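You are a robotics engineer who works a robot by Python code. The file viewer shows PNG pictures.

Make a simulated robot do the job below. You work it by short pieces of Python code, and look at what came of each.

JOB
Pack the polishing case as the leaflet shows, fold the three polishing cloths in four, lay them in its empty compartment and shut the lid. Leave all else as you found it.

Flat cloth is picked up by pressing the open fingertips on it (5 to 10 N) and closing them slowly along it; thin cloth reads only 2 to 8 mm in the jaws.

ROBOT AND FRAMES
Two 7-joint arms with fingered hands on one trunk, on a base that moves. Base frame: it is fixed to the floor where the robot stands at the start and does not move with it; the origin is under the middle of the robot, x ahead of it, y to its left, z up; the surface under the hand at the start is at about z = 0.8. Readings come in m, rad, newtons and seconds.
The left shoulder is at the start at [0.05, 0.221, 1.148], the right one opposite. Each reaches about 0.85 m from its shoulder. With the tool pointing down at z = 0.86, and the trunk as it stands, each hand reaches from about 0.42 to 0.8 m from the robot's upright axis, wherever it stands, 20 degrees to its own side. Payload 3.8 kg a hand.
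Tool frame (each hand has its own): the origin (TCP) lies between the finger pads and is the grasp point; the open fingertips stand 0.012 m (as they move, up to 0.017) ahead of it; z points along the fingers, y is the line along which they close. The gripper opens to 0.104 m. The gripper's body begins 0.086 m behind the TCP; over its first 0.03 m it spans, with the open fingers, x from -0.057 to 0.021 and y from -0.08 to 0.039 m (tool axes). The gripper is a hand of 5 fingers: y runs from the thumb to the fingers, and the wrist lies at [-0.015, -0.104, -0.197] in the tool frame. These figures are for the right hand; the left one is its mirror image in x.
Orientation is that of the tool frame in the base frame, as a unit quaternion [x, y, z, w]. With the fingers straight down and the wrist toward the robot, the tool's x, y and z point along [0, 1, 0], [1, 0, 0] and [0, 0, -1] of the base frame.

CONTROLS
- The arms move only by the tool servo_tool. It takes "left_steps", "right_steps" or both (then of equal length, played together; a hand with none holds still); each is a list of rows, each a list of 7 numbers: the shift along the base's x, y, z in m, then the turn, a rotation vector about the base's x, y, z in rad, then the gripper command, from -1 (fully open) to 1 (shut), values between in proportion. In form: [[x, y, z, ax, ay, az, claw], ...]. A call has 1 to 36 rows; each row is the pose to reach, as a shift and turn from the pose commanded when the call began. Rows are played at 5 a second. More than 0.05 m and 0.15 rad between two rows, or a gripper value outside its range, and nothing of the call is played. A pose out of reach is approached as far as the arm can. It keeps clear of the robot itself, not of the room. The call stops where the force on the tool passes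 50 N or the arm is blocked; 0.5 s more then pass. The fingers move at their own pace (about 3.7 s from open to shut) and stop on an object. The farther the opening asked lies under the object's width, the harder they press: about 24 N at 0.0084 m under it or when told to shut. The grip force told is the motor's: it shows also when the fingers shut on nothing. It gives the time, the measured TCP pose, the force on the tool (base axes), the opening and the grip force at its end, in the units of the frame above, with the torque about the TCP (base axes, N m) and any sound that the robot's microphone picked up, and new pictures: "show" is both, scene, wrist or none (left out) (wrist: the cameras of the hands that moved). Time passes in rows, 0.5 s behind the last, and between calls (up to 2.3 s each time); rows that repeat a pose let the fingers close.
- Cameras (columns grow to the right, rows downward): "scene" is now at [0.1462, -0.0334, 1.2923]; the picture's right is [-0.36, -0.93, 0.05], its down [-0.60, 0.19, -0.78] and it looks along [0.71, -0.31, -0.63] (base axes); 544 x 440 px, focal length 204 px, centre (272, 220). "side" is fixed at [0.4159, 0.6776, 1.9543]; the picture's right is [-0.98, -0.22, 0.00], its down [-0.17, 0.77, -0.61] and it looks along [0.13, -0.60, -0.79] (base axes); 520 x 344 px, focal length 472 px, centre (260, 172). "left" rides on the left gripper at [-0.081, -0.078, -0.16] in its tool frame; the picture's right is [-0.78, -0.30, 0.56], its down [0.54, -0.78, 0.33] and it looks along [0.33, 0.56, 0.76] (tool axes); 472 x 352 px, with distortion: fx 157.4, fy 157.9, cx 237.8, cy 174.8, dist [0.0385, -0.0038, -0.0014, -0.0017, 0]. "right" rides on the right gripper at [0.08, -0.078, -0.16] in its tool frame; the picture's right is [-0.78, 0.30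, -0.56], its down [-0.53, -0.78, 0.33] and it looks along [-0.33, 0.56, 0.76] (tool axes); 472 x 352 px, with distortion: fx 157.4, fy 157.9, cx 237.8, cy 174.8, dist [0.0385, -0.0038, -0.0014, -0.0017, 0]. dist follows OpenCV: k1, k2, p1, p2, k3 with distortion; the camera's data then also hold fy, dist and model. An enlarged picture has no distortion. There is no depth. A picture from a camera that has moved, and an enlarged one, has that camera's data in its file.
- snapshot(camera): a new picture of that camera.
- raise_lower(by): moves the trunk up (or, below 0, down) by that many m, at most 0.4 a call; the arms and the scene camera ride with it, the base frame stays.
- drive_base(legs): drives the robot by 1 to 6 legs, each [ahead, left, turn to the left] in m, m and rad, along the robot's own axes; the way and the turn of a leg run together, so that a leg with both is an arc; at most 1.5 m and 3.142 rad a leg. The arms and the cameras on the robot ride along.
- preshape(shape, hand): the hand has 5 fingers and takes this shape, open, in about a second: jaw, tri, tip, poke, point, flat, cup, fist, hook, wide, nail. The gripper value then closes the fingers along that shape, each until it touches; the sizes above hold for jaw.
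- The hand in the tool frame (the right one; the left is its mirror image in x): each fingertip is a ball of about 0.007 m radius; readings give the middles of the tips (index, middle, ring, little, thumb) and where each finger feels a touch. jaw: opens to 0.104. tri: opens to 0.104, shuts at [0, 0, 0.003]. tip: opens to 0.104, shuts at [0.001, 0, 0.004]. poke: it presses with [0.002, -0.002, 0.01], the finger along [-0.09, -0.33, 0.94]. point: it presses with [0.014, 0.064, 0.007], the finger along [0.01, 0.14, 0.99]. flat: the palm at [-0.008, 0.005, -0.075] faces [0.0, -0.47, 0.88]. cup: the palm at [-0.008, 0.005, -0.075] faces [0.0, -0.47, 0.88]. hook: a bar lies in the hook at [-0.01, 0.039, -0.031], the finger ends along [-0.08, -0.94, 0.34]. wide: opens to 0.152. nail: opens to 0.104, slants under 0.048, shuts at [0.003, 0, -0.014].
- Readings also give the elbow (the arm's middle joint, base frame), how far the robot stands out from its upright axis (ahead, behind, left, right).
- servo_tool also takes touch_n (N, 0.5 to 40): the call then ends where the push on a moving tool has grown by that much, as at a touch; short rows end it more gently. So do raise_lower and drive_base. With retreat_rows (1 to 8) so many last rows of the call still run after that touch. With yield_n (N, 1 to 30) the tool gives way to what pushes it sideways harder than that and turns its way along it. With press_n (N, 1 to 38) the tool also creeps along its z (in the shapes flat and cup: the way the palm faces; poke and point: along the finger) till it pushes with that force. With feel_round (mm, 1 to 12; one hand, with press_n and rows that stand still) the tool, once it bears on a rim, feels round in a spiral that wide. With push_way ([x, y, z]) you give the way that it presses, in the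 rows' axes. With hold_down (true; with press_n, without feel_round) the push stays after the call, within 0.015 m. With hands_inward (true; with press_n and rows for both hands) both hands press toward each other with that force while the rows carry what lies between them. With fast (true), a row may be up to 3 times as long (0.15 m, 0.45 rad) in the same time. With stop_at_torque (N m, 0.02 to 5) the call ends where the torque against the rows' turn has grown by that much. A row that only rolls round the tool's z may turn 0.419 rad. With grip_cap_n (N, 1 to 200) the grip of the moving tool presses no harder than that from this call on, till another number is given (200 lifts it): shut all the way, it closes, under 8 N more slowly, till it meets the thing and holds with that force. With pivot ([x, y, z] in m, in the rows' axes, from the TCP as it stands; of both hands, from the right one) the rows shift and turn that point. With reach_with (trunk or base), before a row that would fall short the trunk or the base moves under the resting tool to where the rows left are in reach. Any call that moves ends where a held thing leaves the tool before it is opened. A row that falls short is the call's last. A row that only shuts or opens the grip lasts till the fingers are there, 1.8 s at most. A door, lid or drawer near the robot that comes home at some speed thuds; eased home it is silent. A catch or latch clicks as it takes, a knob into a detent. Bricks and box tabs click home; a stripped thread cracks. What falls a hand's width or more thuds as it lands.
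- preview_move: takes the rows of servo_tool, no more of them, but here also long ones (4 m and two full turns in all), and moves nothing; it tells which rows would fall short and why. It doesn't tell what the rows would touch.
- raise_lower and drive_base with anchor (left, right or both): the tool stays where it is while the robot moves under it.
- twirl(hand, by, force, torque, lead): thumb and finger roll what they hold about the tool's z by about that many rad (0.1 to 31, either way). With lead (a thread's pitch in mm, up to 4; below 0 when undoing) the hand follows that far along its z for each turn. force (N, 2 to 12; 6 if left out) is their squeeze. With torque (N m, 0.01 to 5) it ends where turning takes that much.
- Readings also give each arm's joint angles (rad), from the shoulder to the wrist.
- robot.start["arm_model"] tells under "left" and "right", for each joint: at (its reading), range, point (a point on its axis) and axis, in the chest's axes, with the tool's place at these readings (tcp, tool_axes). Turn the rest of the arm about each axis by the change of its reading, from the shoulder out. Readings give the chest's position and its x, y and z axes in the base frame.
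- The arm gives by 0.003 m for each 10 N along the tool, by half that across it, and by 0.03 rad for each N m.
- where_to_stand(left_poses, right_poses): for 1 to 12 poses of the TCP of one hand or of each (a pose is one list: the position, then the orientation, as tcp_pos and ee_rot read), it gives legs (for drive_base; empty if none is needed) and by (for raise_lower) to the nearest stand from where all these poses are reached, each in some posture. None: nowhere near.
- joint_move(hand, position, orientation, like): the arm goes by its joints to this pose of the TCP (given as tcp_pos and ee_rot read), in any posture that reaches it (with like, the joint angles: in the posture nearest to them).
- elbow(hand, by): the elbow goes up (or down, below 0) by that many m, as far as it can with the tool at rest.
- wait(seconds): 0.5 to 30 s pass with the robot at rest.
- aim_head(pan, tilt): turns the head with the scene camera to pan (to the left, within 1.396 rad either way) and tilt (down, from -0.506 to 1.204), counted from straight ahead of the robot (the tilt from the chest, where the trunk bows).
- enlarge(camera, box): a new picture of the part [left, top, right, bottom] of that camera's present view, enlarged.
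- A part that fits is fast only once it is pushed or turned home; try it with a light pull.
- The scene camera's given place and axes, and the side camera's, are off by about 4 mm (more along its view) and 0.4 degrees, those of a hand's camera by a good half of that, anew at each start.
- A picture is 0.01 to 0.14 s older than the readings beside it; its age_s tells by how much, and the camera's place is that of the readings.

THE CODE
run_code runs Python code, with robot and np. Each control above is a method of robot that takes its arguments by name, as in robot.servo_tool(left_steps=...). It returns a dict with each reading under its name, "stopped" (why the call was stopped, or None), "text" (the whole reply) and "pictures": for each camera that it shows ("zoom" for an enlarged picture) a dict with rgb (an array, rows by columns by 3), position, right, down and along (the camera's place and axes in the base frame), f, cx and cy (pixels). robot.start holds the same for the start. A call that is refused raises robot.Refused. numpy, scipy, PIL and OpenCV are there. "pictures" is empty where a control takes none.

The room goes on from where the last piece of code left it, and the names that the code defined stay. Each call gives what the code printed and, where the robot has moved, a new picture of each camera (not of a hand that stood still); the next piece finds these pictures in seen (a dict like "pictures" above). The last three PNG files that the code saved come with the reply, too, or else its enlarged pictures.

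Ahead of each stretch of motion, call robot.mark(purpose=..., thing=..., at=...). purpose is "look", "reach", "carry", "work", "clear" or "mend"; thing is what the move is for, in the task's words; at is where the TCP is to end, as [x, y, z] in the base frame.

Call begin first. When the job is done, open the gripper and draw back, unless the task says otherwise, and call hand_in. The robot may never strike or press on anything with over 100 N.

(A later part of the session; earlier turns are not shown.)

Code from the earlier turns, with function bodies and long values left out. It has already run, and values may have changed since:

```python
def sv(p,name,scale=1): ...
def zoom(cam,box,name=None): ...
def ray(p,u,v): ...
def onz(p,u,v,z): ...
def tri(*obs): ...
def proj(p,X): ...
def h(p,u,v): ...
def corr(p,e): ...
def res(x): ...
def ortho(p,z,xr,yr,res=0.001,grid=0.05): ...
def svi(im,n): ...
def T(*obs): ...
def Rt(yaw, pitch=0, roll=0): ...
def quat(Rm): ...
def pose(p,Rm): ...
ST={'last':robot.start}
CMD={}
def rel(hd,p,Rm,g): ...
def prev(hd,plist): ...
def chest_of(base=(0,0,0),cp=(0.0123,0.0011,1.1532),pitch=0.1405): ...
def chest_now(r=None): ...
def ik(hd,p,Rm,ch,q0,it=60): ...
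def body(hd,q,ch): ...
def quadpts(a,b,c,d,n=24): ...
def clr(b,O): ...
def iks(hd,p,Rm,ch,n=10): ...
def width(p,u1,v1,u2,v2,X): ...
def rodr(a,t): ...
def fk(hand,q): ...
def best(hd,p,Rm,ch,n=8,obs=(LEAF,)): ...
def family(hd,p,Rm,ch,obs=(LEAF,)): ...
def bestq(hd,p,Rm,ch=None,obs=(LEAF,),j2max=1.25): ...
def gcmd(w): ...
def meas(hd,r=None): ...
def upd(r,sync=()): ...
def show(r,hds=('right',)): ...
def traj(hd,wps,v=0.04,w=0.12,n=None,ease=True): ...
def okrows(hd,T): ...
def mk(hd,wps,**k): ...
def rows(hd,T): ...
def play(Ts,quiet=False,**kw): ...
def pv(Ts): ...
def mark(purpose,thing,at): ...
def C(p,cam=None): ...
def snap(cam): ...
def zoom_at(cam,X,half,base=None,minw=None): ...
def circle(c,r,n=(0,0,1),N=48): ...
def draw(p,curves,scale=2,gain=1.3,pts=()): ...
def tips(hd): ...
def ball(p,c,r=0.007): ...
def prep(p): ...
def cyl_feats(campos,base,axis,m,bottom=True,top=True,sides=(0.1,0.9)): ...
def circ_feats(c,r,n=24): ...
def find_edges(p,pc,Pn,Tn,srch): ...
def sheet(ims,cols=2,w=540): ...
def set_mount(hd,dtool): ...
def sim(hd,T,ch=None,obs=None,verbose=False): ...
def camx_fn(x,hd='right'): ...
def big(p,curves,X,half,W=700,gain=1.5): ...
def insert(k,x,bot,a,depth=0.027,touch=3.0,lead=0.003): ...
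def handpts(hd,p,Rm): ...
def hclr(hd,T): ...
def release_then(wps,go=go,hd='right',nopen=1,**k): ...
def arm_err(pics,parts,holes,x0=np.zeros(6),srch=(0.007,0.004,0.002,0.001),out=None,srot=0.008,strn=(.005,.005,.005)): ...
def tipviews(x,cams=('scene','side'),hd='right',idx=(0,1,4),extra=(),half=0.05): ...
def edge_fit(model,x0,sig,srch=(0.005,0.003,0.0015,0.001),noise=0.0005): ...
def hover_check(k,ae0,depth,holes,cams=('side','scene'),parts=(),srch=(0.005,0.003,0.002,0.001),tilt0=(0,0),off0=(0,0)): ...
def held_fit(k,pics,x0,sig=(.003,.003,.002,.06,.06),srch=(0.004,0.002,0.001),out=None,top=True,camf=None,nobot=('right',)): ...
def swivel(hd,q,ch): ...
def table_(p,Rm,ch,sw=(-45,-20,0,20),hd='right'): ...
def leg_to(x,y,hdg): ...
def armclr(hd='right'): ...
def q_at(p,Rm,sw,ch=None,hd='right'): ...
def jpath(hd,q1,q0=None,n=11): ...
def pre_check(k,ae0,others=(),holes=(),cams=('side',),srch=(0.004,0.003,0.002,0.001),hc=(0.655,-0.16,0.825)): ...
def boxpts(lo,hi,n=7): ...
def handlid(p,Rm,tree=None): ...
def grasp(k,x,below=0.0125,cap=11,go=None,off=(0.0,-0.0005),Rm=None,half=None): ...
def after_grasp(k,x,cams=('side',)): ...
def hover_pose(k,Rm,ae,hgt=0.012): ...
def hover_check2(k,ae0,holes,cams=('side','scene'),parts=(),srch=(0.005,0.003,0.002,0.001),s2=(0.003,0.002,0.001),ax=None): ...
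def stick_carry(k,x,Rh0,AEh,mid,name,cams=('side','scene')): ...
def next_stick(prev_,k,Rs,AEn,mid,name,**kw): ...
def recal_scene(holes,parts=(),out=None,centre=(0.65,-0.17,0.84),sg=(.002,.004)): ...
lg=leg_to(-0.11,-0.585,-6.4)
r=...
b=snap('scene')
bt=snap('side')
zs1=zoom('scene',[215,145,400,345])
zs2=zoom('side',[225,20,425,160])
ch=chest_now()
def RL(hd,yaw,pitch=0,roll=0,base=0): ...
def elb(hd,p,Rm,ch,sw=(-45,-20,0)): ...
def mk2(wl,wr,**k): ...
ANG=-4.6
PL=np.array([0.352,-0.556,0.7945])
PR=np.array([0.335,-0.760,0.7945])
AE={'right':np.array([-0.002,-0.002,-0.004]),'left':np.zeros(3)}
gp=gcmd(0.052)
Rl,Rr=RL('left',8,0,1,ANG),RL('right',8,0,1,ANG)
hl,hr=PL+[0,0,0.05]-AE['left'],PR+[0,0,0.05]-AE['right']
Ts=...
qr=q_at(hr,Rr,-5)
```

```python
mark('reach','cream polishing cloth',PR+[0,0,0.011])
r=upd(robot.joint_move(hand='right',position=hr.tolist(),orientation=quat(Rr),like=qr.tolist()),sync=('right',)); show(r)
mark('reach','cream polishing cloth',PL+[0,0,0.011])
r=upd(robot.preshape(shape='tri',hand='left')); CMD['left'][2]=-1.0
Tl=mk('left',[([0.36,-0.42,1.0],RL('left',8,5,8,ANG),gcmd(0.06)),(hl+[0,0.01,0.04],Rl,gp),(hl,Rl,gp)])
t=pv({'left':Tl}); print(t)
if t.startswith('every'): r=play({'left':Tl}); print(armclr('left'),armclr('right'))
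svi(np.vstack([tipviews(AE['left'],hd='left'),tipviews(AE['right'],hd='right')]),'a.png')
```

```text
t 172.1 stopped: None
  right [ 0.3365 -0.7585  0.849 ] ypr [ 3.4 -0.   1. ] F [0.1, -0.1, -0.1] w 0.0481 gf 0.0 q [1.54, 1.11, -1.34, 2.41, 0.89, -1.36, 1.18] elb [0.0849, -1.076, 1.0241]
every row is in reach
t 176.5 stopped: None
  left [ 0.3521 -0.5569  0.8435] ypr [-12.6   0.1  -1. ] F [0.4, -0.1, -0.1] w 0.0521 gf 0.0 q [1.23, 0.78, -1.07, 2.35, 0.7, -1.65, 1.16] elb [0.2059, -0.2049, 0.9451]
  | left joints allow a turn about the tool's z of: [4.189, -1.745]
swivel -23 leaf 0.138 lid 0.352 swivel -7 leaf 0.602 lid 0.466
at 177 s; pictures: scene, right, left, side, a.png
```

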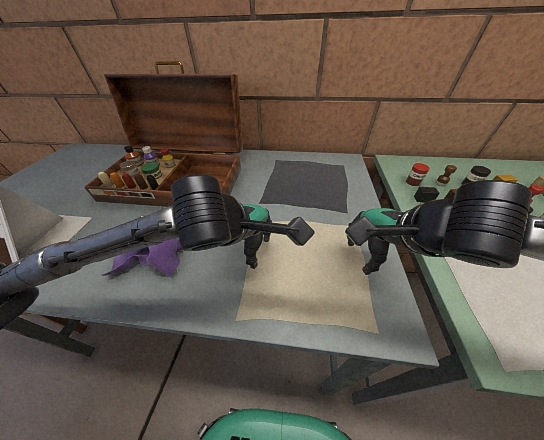

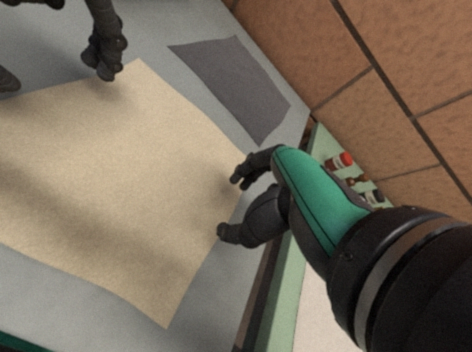

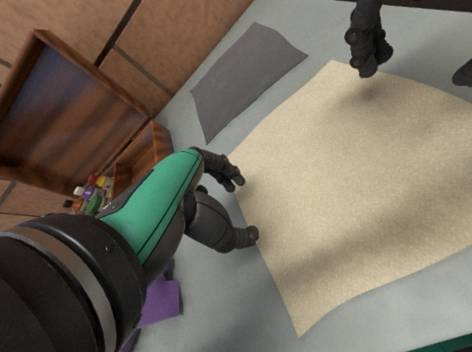

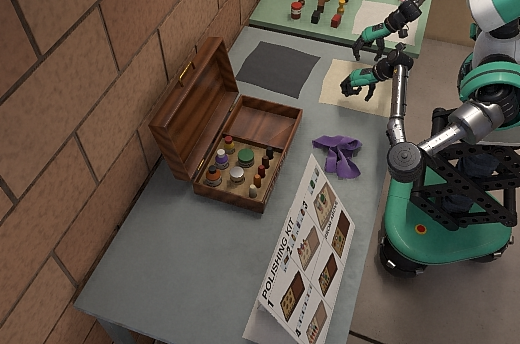

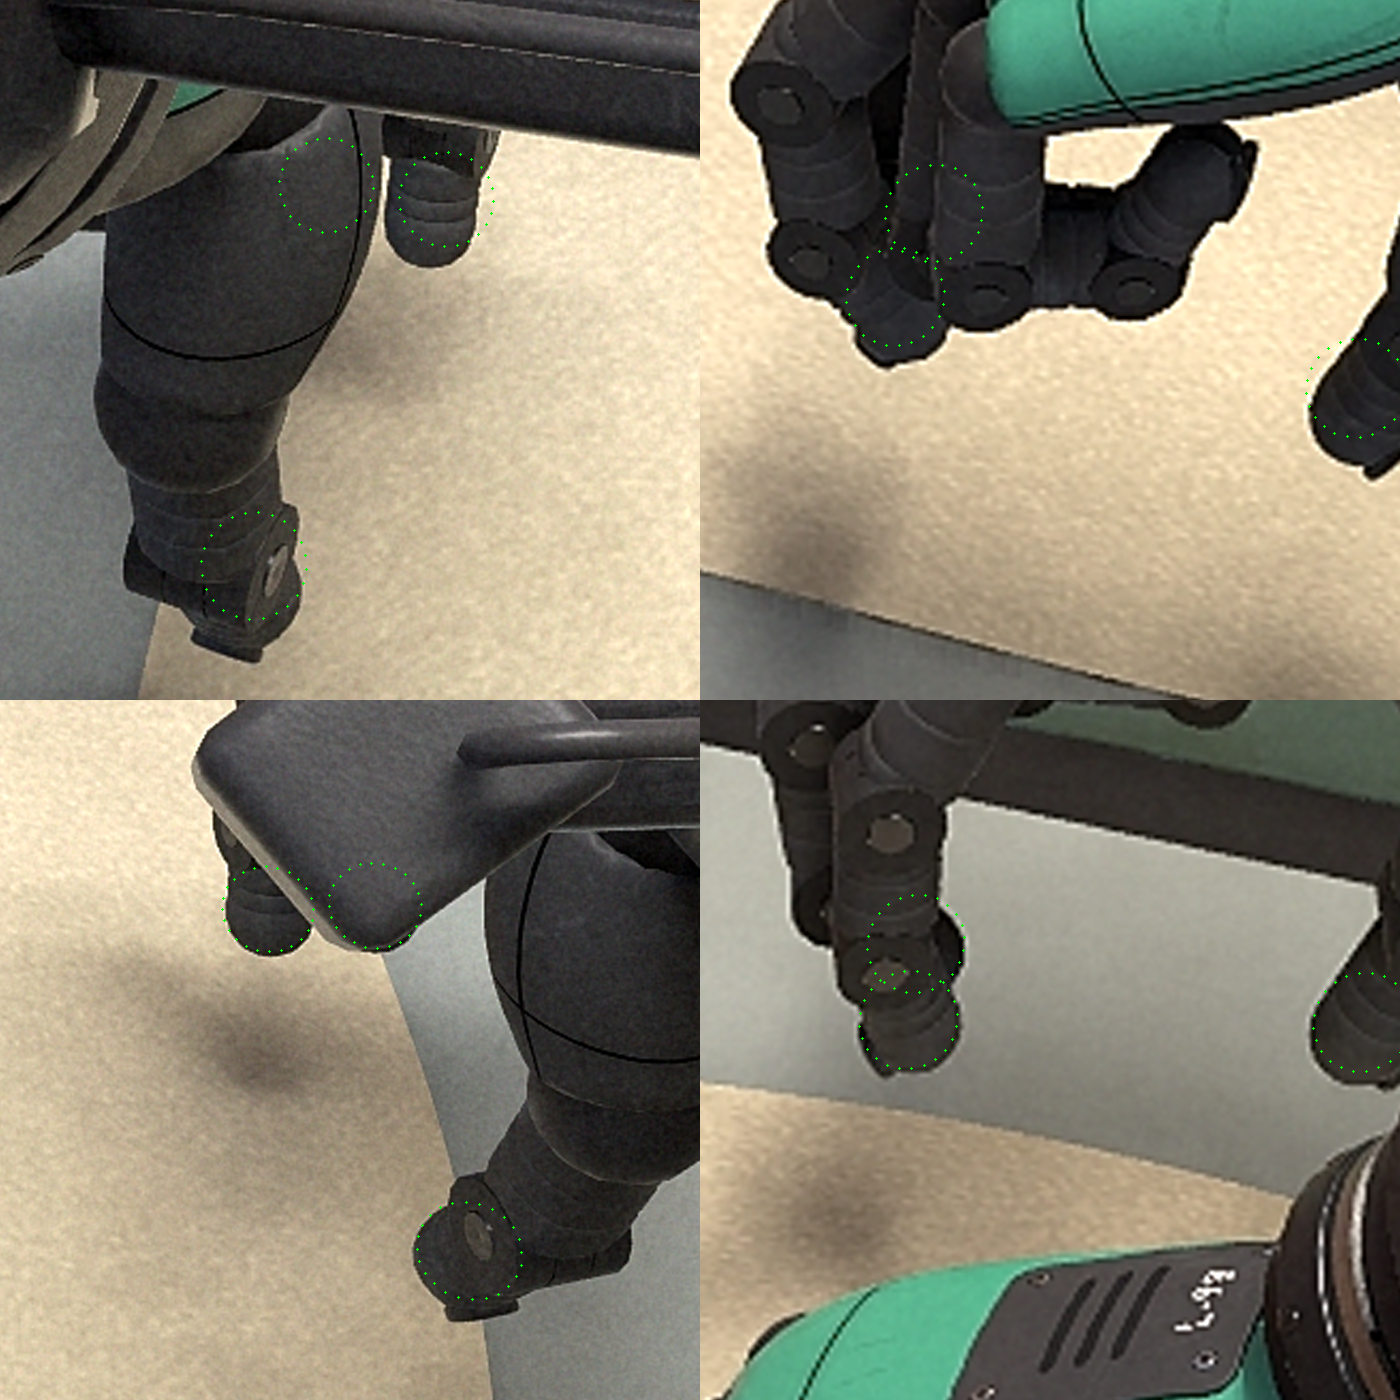

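```python
AE['left']=np.array([-0.0005,0.0015,-0.003])
def pinch(P,Rs_,g0,press=6,dz=0.0135,nclose=11,cap=200,v=0.015):
    hs=list(P); tg={hd:np.array(P[hd])+[0,0,dz]-AE[hd] for hd in hs}
    n=max(len(mk(hd,[(tg[hd],Rs_[hd],g0)],v=v)) for hd in hs)
    r=play({hd:mk(hd,[(tg[hd],Rs_[hd],g0)],n=n) for hd in hs})
    G=[g0]*3+list(np.linspace(g0,1,nclose+1)[1:])+[1,1]
    r=play({hd:[(CMD[hd][0],CMD[hd][1],g) for g in G] for hd in hs},press_n=press,grip_cap_n=cap)
    for hd in hs: print(hd,r[hd+'_fingertips'])
    return r
def look(X,half=0.16,cams=('scene','side'),name='a.png',gain=1.15,W=800):
    ims=[]
    for cm in cams:
        z=zoom_at(cm,X,half); LK[cm]=z; ims.append(draw(z,[],2,gain))
    svi(sheet(ims,2 if len(ims)>1 else 1,W),name)
LK={}
mark('work','cream polishing cloth (pinch up the first fold)',PR+[0,0,0.011])
r=pinch({'left':PL,'right':PR},{'left':Rl,'right':Rr},gp)
look([0.343,-0.657,0.80],0.14,cams=('scene','side','left','right'))
```

```text
t 177.9 stopped: None
  left [ 0.3531 -0.5581  0.8096] ypr [-12.6   0.2  -1. ] F [0.2, -0.2, 0.2] w 0.0521 gf 0.0 q [1.18, 0.8, -1.14, 2.33, 0.61, -1.58, 1.18] elb [0.1981, -0.201, 0.935]
  right [ 0.3377 -0.758   0.8117] ypr [3.5 0.1 1. ] F [0.1, -0.1, -0.1] w 0.0505 gf 0.1 q [1.46, 1.11, -1.39, 2.39, 0.77, -1.31, 1.2] elb [0.0832, -1.0751, 1.0081]
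  | left joints allow a turn about the tool's z of: [4.189, -1.571]
  | right joints allow a turn about the tool's z of: [1.745, -4.014]
t 185.8 stopped: None
  left [ 0.353  -0.5582  0.8069] ypr [-12.6  -0.2  -1. ] F [1.0, 0.0, 6.1] w 0.0051 gf 24.2 q [1.17, 0.8, -1.14, 2.33, 0.6, -1.57, 1.18] elb [0.1961, -0.201, 0.9329]
  right [ 0.3377 -0.7574  0.809 ] ypr [ 3.5 -0.3  1. ] F [0.2, 0.3, 7.1] w 0.0062 gf 24.4 q [1.45, 1.1, -1.39, 2.39, 0.76, -1.31, 1.2] elb [0.0831, -1.0754, 1.006]
  | left joints allow a turn about the tool's z of: [4.189, -1.571]
  | right joints allow a turn about the tool's z of: [1.745, -4.014]
left [[-0.008, 0.0074, 0.0022], [0.0099, 0.0081, 0.0014], [0.0245, -0.0052, -0.0641], [0.0375, -0.0052, -0.0716], [-0.0014, 0.0011, 0.0004]]
right [[0.0083, 0.0088, 0.0025], [-0.0097, 0.0086, 0.0019], [-0.0254, -0.0046, -0.0651], [-0.0371, -0.0052, -0.0694], [0.0011, -0.0051, 0.0011]]
at 186 s; pictures: scene, right, left, side, a.png
```

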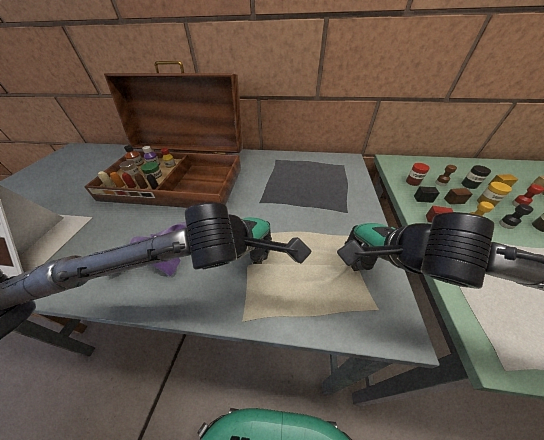

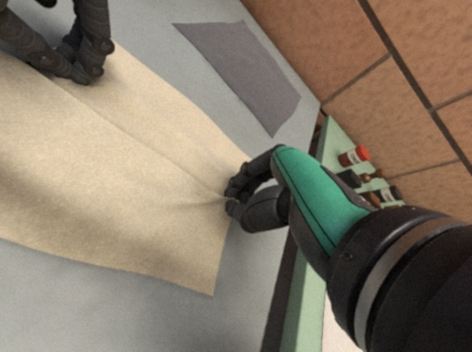

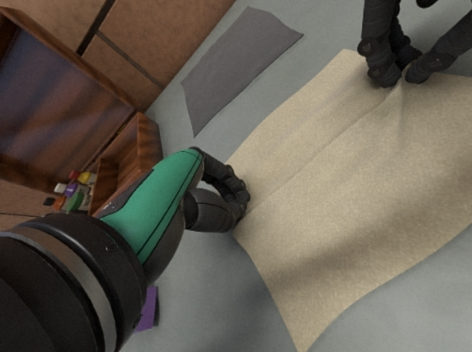

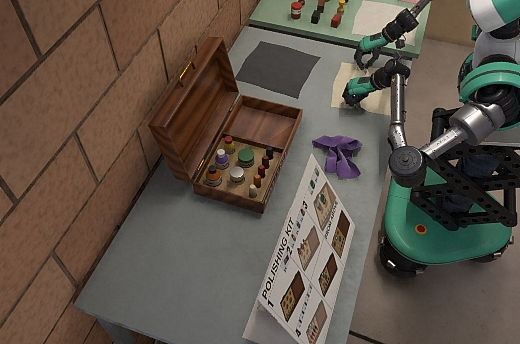

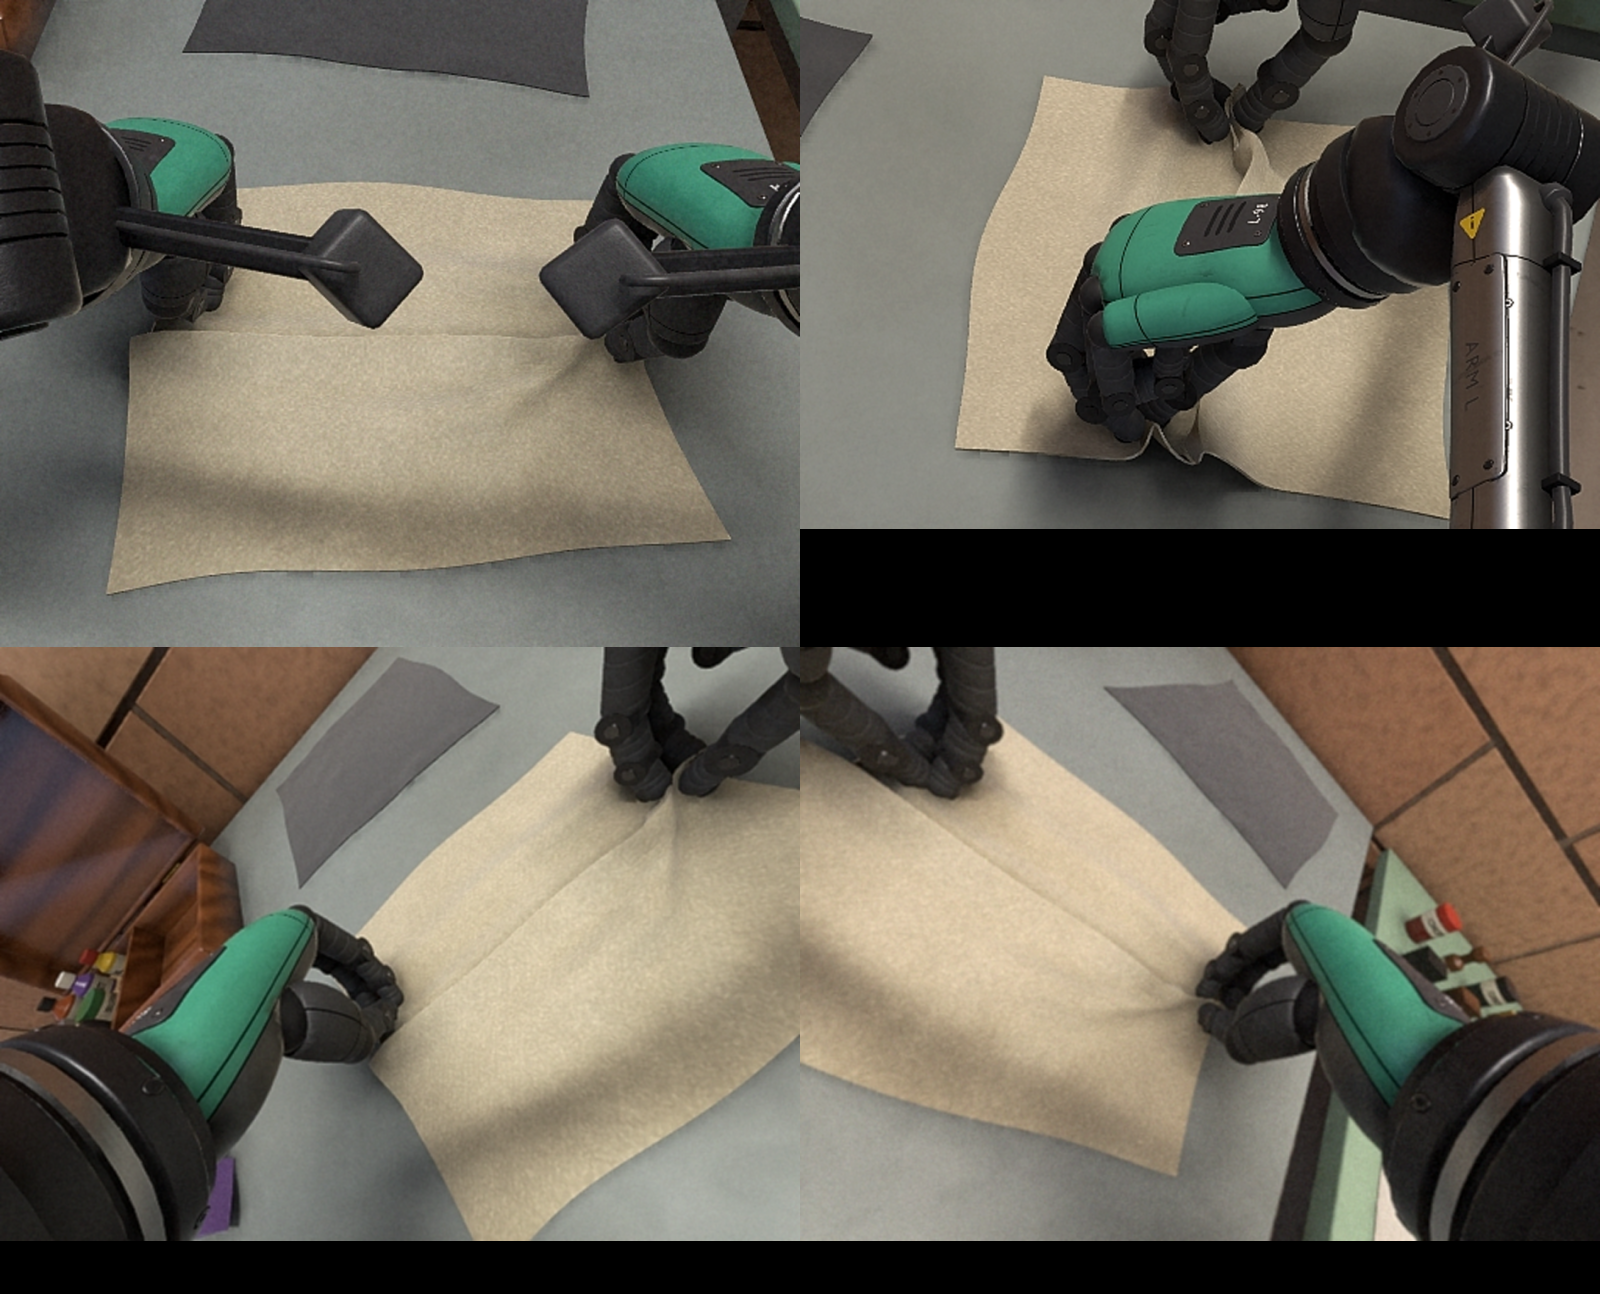

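```python
svi(np.hstack([ortho(C(LK['scene']),0.7945,(0.19,0.5),(-0.82,-0.49),0.0004,0.02),ortho(C(LK['side']),0.7945,(0.19,0.5),(-0.82,-0.49),0.0004,0.02)]),'a.png')
ims=[big(zoom_at('side',X,0.04),[],np.array(X),0.05,800,1.5) for X in([0.345,-0.545,0.805],[0.335,-0.75,0.81])]
svi(sheet(ims,2,800),'b.png')
ims=[big(zoom_at(cm,X,0.04),[],np.array(X),0.05,800,1.2) for cm,X in(('right',[0.345,-0.56,0.805]),('left',[0.335,-0.755,0.805]))]
svi(sheet(ims,2,800),'c.png')
```

```text
at 186 s; pictures: a.png, b.png, c.png
```

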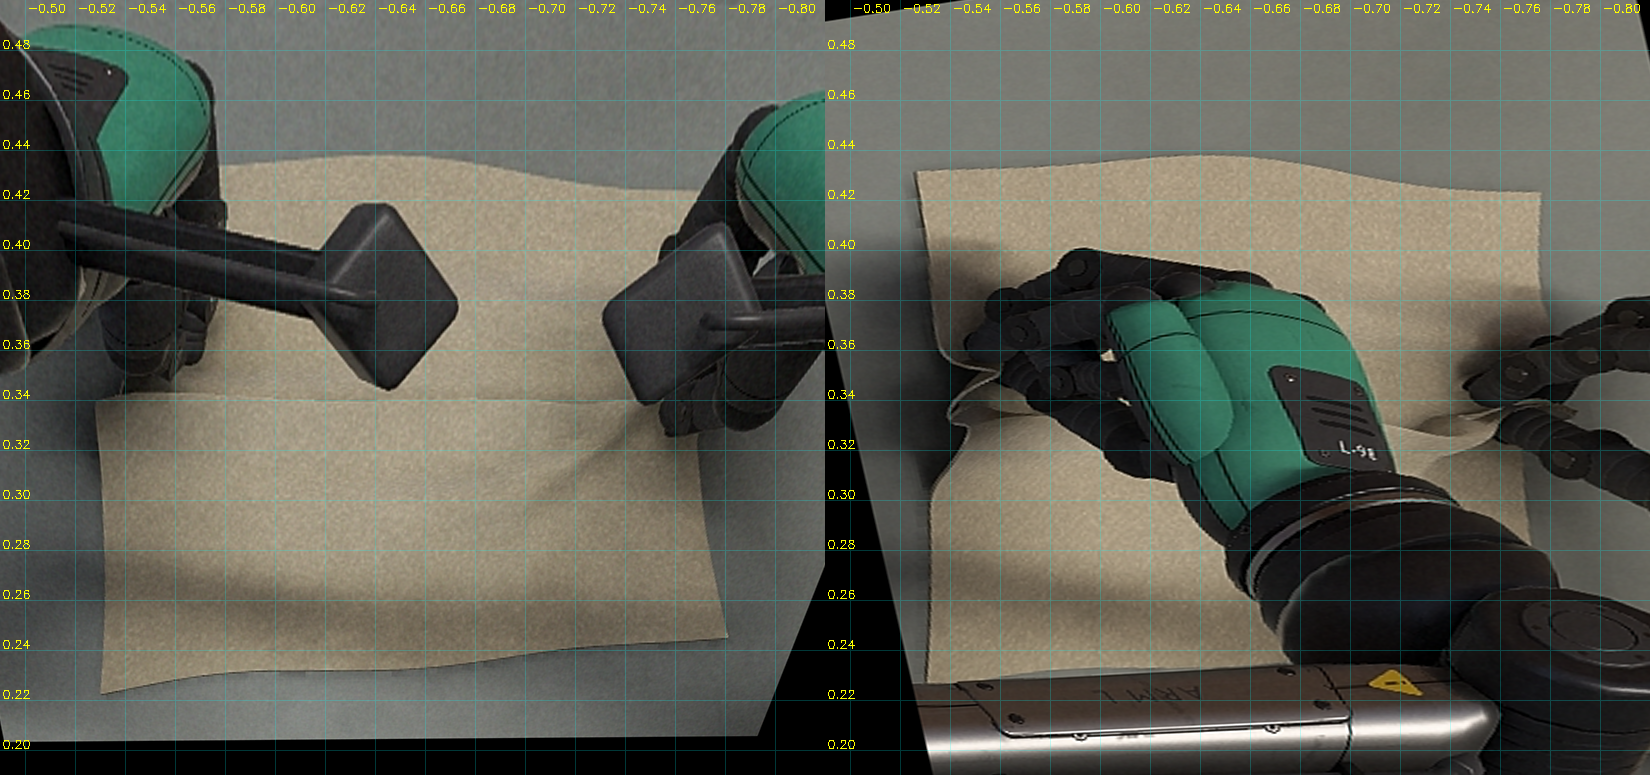

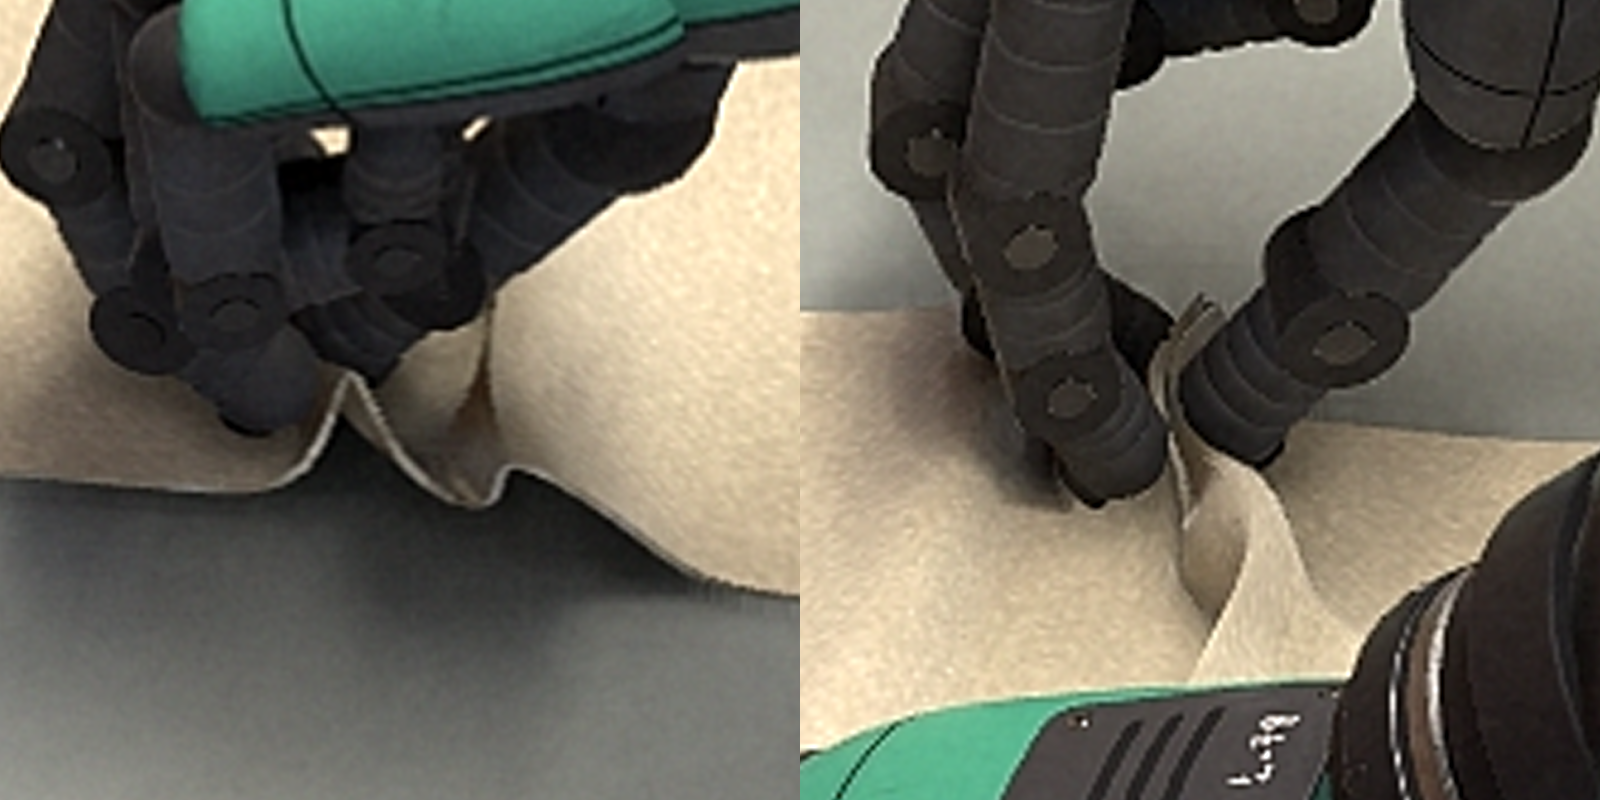

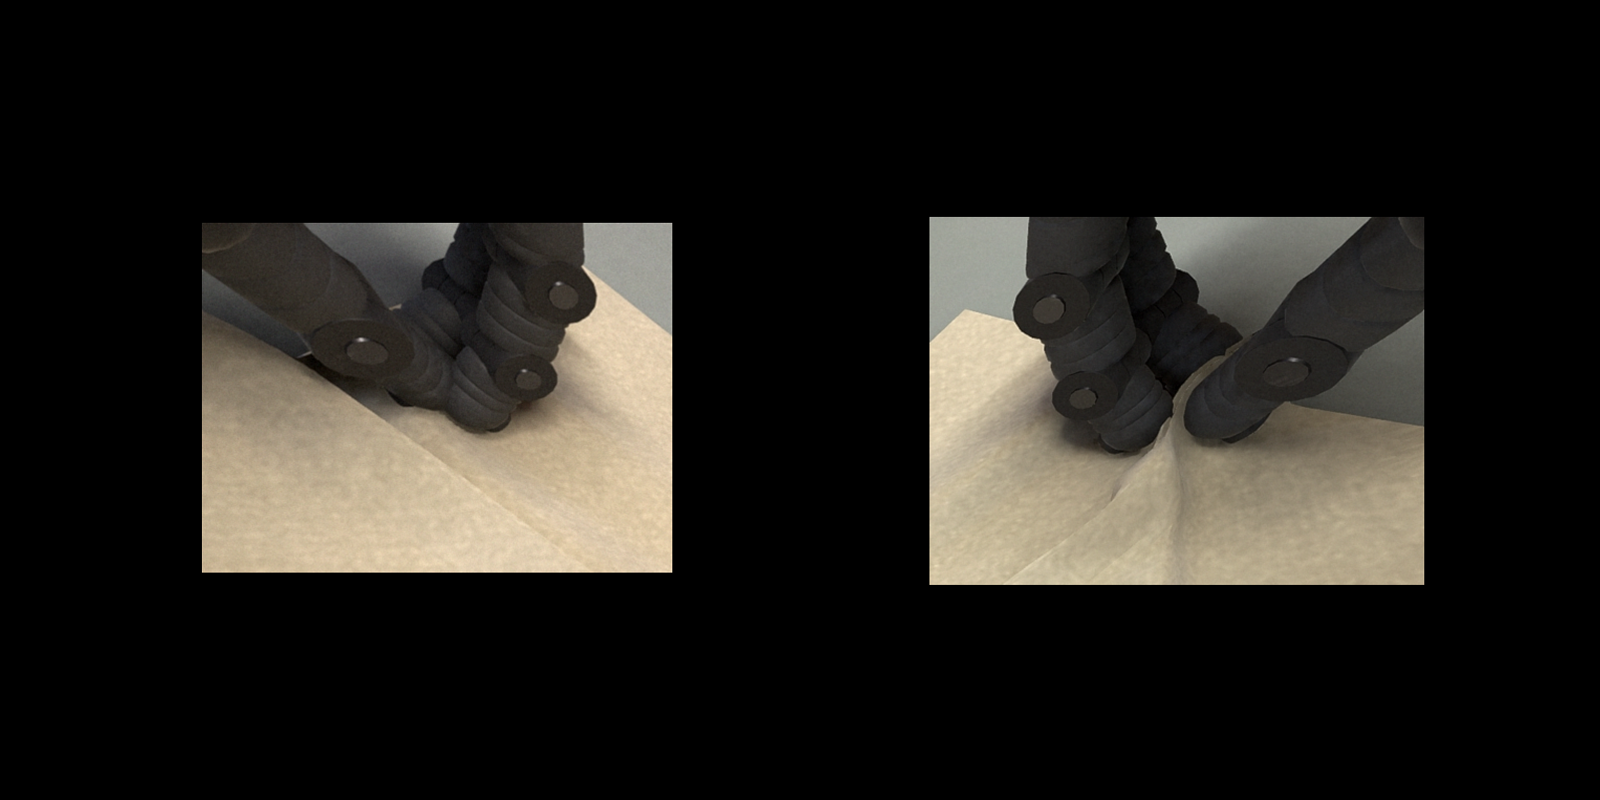

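```python
print(r['left_moment'],r['right_moment'])
mark('mend','cream polishing cloth (left pinch missed the fold)',[0.329,-0.556,0.807])
p0,Rc,_=CMD['left']; Rl2=RL('left',6,2.5,1,ANG); g4=gcmd(0.044)
PL=np.array([0.329,-0.556,0.7945]); hl=PL+[0,0,0.045]-AE['left']
Tl=[(p0+[0,0,0.002],Rc,gcmd(0.014)),(p0+[0,0,0.008],Rc,gcmd(0.02))]
sv_=list(CMD['left']); CMD['left']=list(Tl[-1]); Tl+=mk('left',[(p0+[-0.003,0,0.032],Rc,gcmd(0.032)),(hl,Rl2,g4)],n=6); CMD['left']=sv_
t=pv({'left':Tl+[(hl-[0,0,0.034],Rl2,g4)]}); print(t)
if t.startswith('every'):
    r=play({'left':Tl}); print(r['left_moment'],r['left_fingertips'])
    look([0.335,-0.57,0.805],0.09,cams=('side','right'))
    svi(ortho(C(zoom_at('side',[0.335,-0.65,0.8],0.17)),0.7945,(0.19,0.5),(-0.82,-0.49),0.0004,0.02),'b.png')
```

```text
[-0.07, 0.05, -0.05] [-0.03, -0.02, 0.0]
every row is in reach
t 187.9 stopped: None
  left [ 0.3292 -0.557   0.84  ] ypr [-10.9  -2.3  -0.8] F [0.3, 0.1, 0.0] w 0.0429 gf 0.1 q [1.2, 0.79, -1.1, 2.44, 0.61, -1.7, 1.25] elb [0.201, -0.204, 0.9379]
  | left joints allow a turn about the tool's z of: [4.363, -1.396]
[0.0, 0.05, -0.01] [[-0.0091, 0.0286, 0.0044], [0.0091, 0.029, 0.0042], [0.0251, -0.0065, -0.0557], [0.037, -0.0079, -0.0621], [-0.0006, -0.0293, 0.0031]]
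at 188 s; pictures: scene, left, side, a.png, b.png
```

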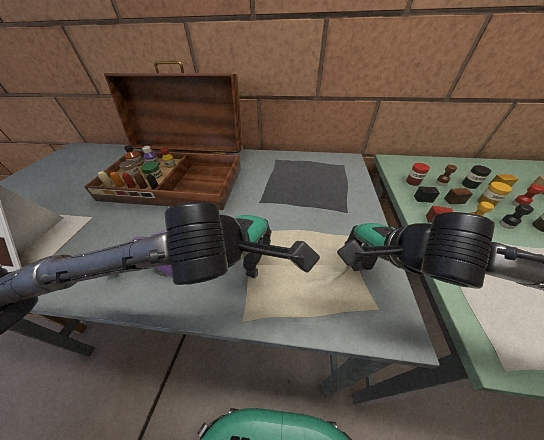

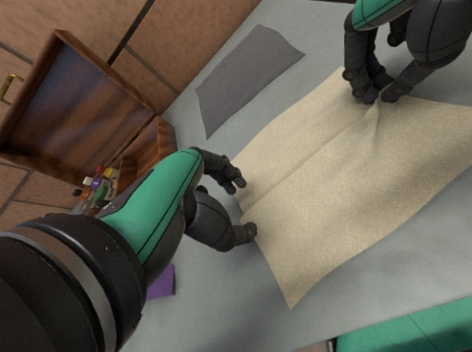

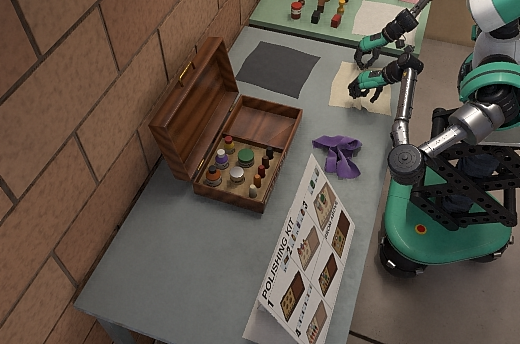

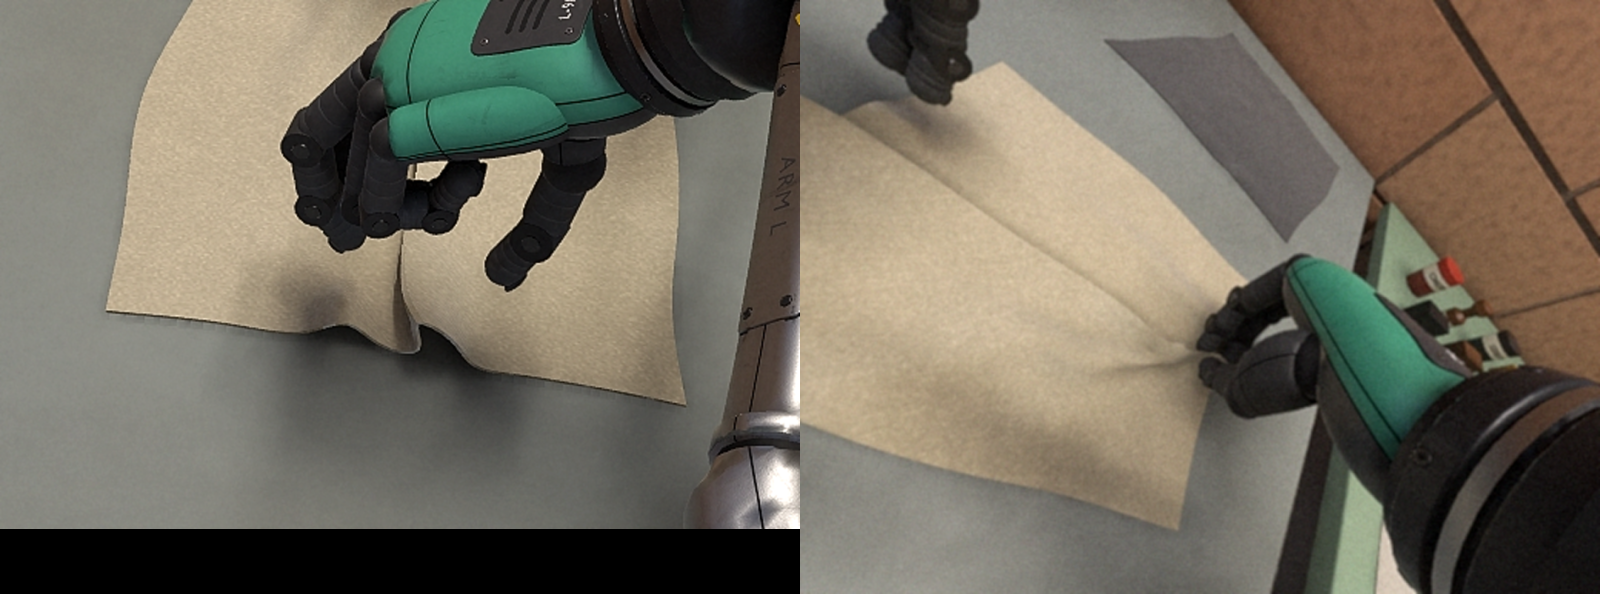

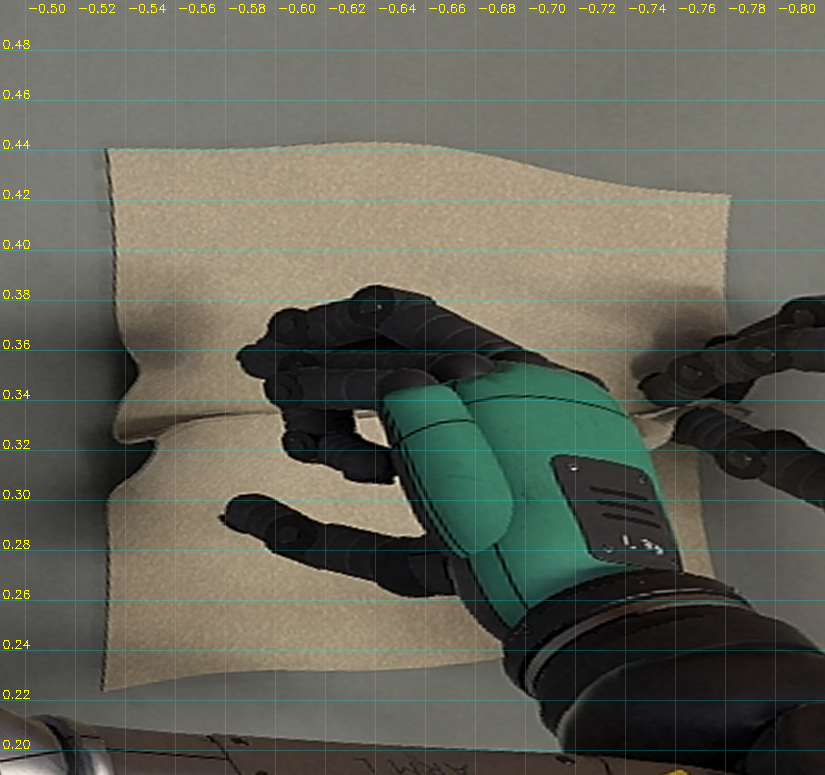

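```python
PL=np.array([0.331,-0.554,0.7945]); m0=np.array(ST['last']['left_moment'])
r=play({'left':mk('left',[(PL+[0,0,0.013]-AE['left'],Rl2,g4)],v=0.015)}); m0=np.array(r['left_moment']);f0=np.array(r['left_force'])
r=play({'left':[(CMD['left'][0],CMD['left'][1],g4)]*3},press_n=8,hold_down=True)
print(m0,r['left_moment'],f0,r['left_force'],r['left_fingertips'])
```

```text
t 189.1 stopped: None
  left [ 0.3312 -0.5552  0.8098] ypr [-10.9  -2.1  -0.9] F [-0.3, -0.2, 6.0] w 0.0435 gf 0.0 q [1.16, 0.82, -1.17, 2.42, 0.53, -1.62, 1.26] elb [0.1908, -0.1971, 0.9333]
  | left joints allow a turn about the tool's z of: [4.363, -1.396]
t 189.8 stopped: None
  left [ 0.3311 -0.5549  0.8102] ypr [-10.8  -2.   -0.9] F [-0.4, 0.4, 8.7] w 0.0429 gf 0.1 q [1.16, 0.82, -1.17, 2.42, 0.53, -1.62, 1.26] elb [0.1908, -0.1971, 0.9333]
  | left joints allow a turn about the tool's z of: [4.363, -1.396]
[0.09 0.24 0.02] [0.08, 0.31, -0.01] [-0.3 -0.2  6. ] [-0.4, 0.4, 8.7] [[-0.0091, 0.0286, 0.0044], [0.0091, 0.029, 0.0042], [0.0251, -0.0065, -0.0557], [0.037, -0.0079, -0.0621], [-0.0006, -0.0293, 0.0031]]
at 190 s; pictures: scene, left, side
```

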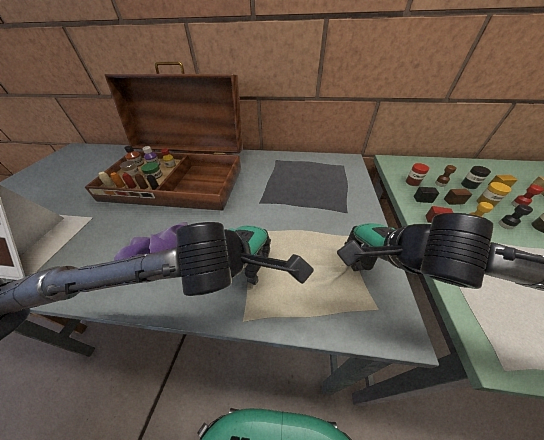

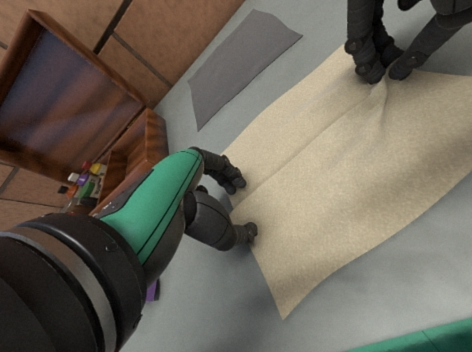

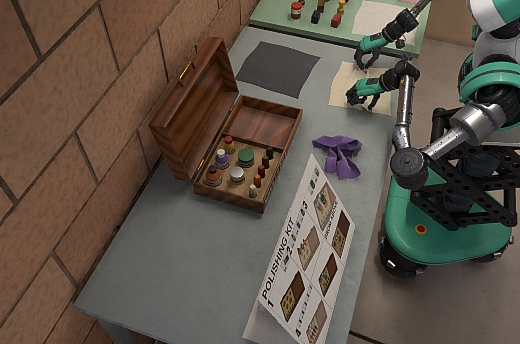

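```python
M0={'left':np.array([0,0.05,-0.01]),'right':np.zeros(3)}
def share(hd,r):
    p,Rm=meas(hd); M=np.array(r[hd+'_moment'])-M0[hd]; F=np.array(r[hd+'_force'])
    c=np.cross([0,0,1],M)/max(F[2],0.5)
    return round(float(c@Rm[:,1]),4),round(float(c@Rm[:,0]),4),round(F[2],1)
Rl2=RL('left',6,1.0,1,ANG)
r=play({'left':[(CMD['left'][0],Rl2,g4)]*3},press_n=8,hold_down=True)
print(r['left_moment'],share('left',r),r['left_fingertips'])
```

```text
t 190.8 stopped: None
  left [ 0.331  -0.5547  0.81  ] ypr [-10.3  -1.3  -1.1] F [-0.2, 0.7, 6.4] w 0.0432 gf 0.0 q [1.16, 0.81, -1.16, 2.41, 0.55, -1.63, 1.26] elb [0.1918, -0.1979, 0.932]
  | left joints allow a turn about the tool's z of: [4.363, -1.571]
[0.08, 0.21, -0.01] (-0.0268, 0.0078, np.float64(6.4)) [[-0.0091, 0.0286, 0.0044], [0.0091, 0.029, 0.0042], [0.0251, -0.0065, -0.0557], [0.037, -0.0079, -0.0621], [-0.0006, -0.0293, 0.0031]]
at 191 s; pictures: scene, side
```

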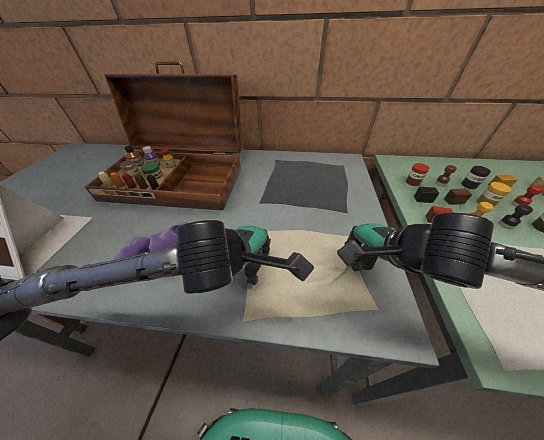

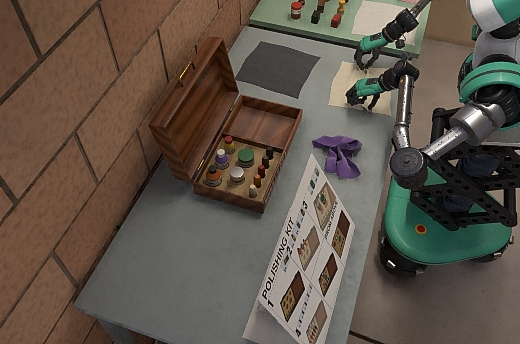

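```python
X=np.array([0.331,-0.553,0.803])
ims=[big(zoom_at(cm,X,0.045),[],X,0.05,900,1.4) for cm in('side','right')]
svi(sheet(ims,2,900),'a.png')
z=zoom_at('left',X,0.05); sv(z,'b.png',2)
```

```text
at 191 s; pictures: a.png, b.png
```

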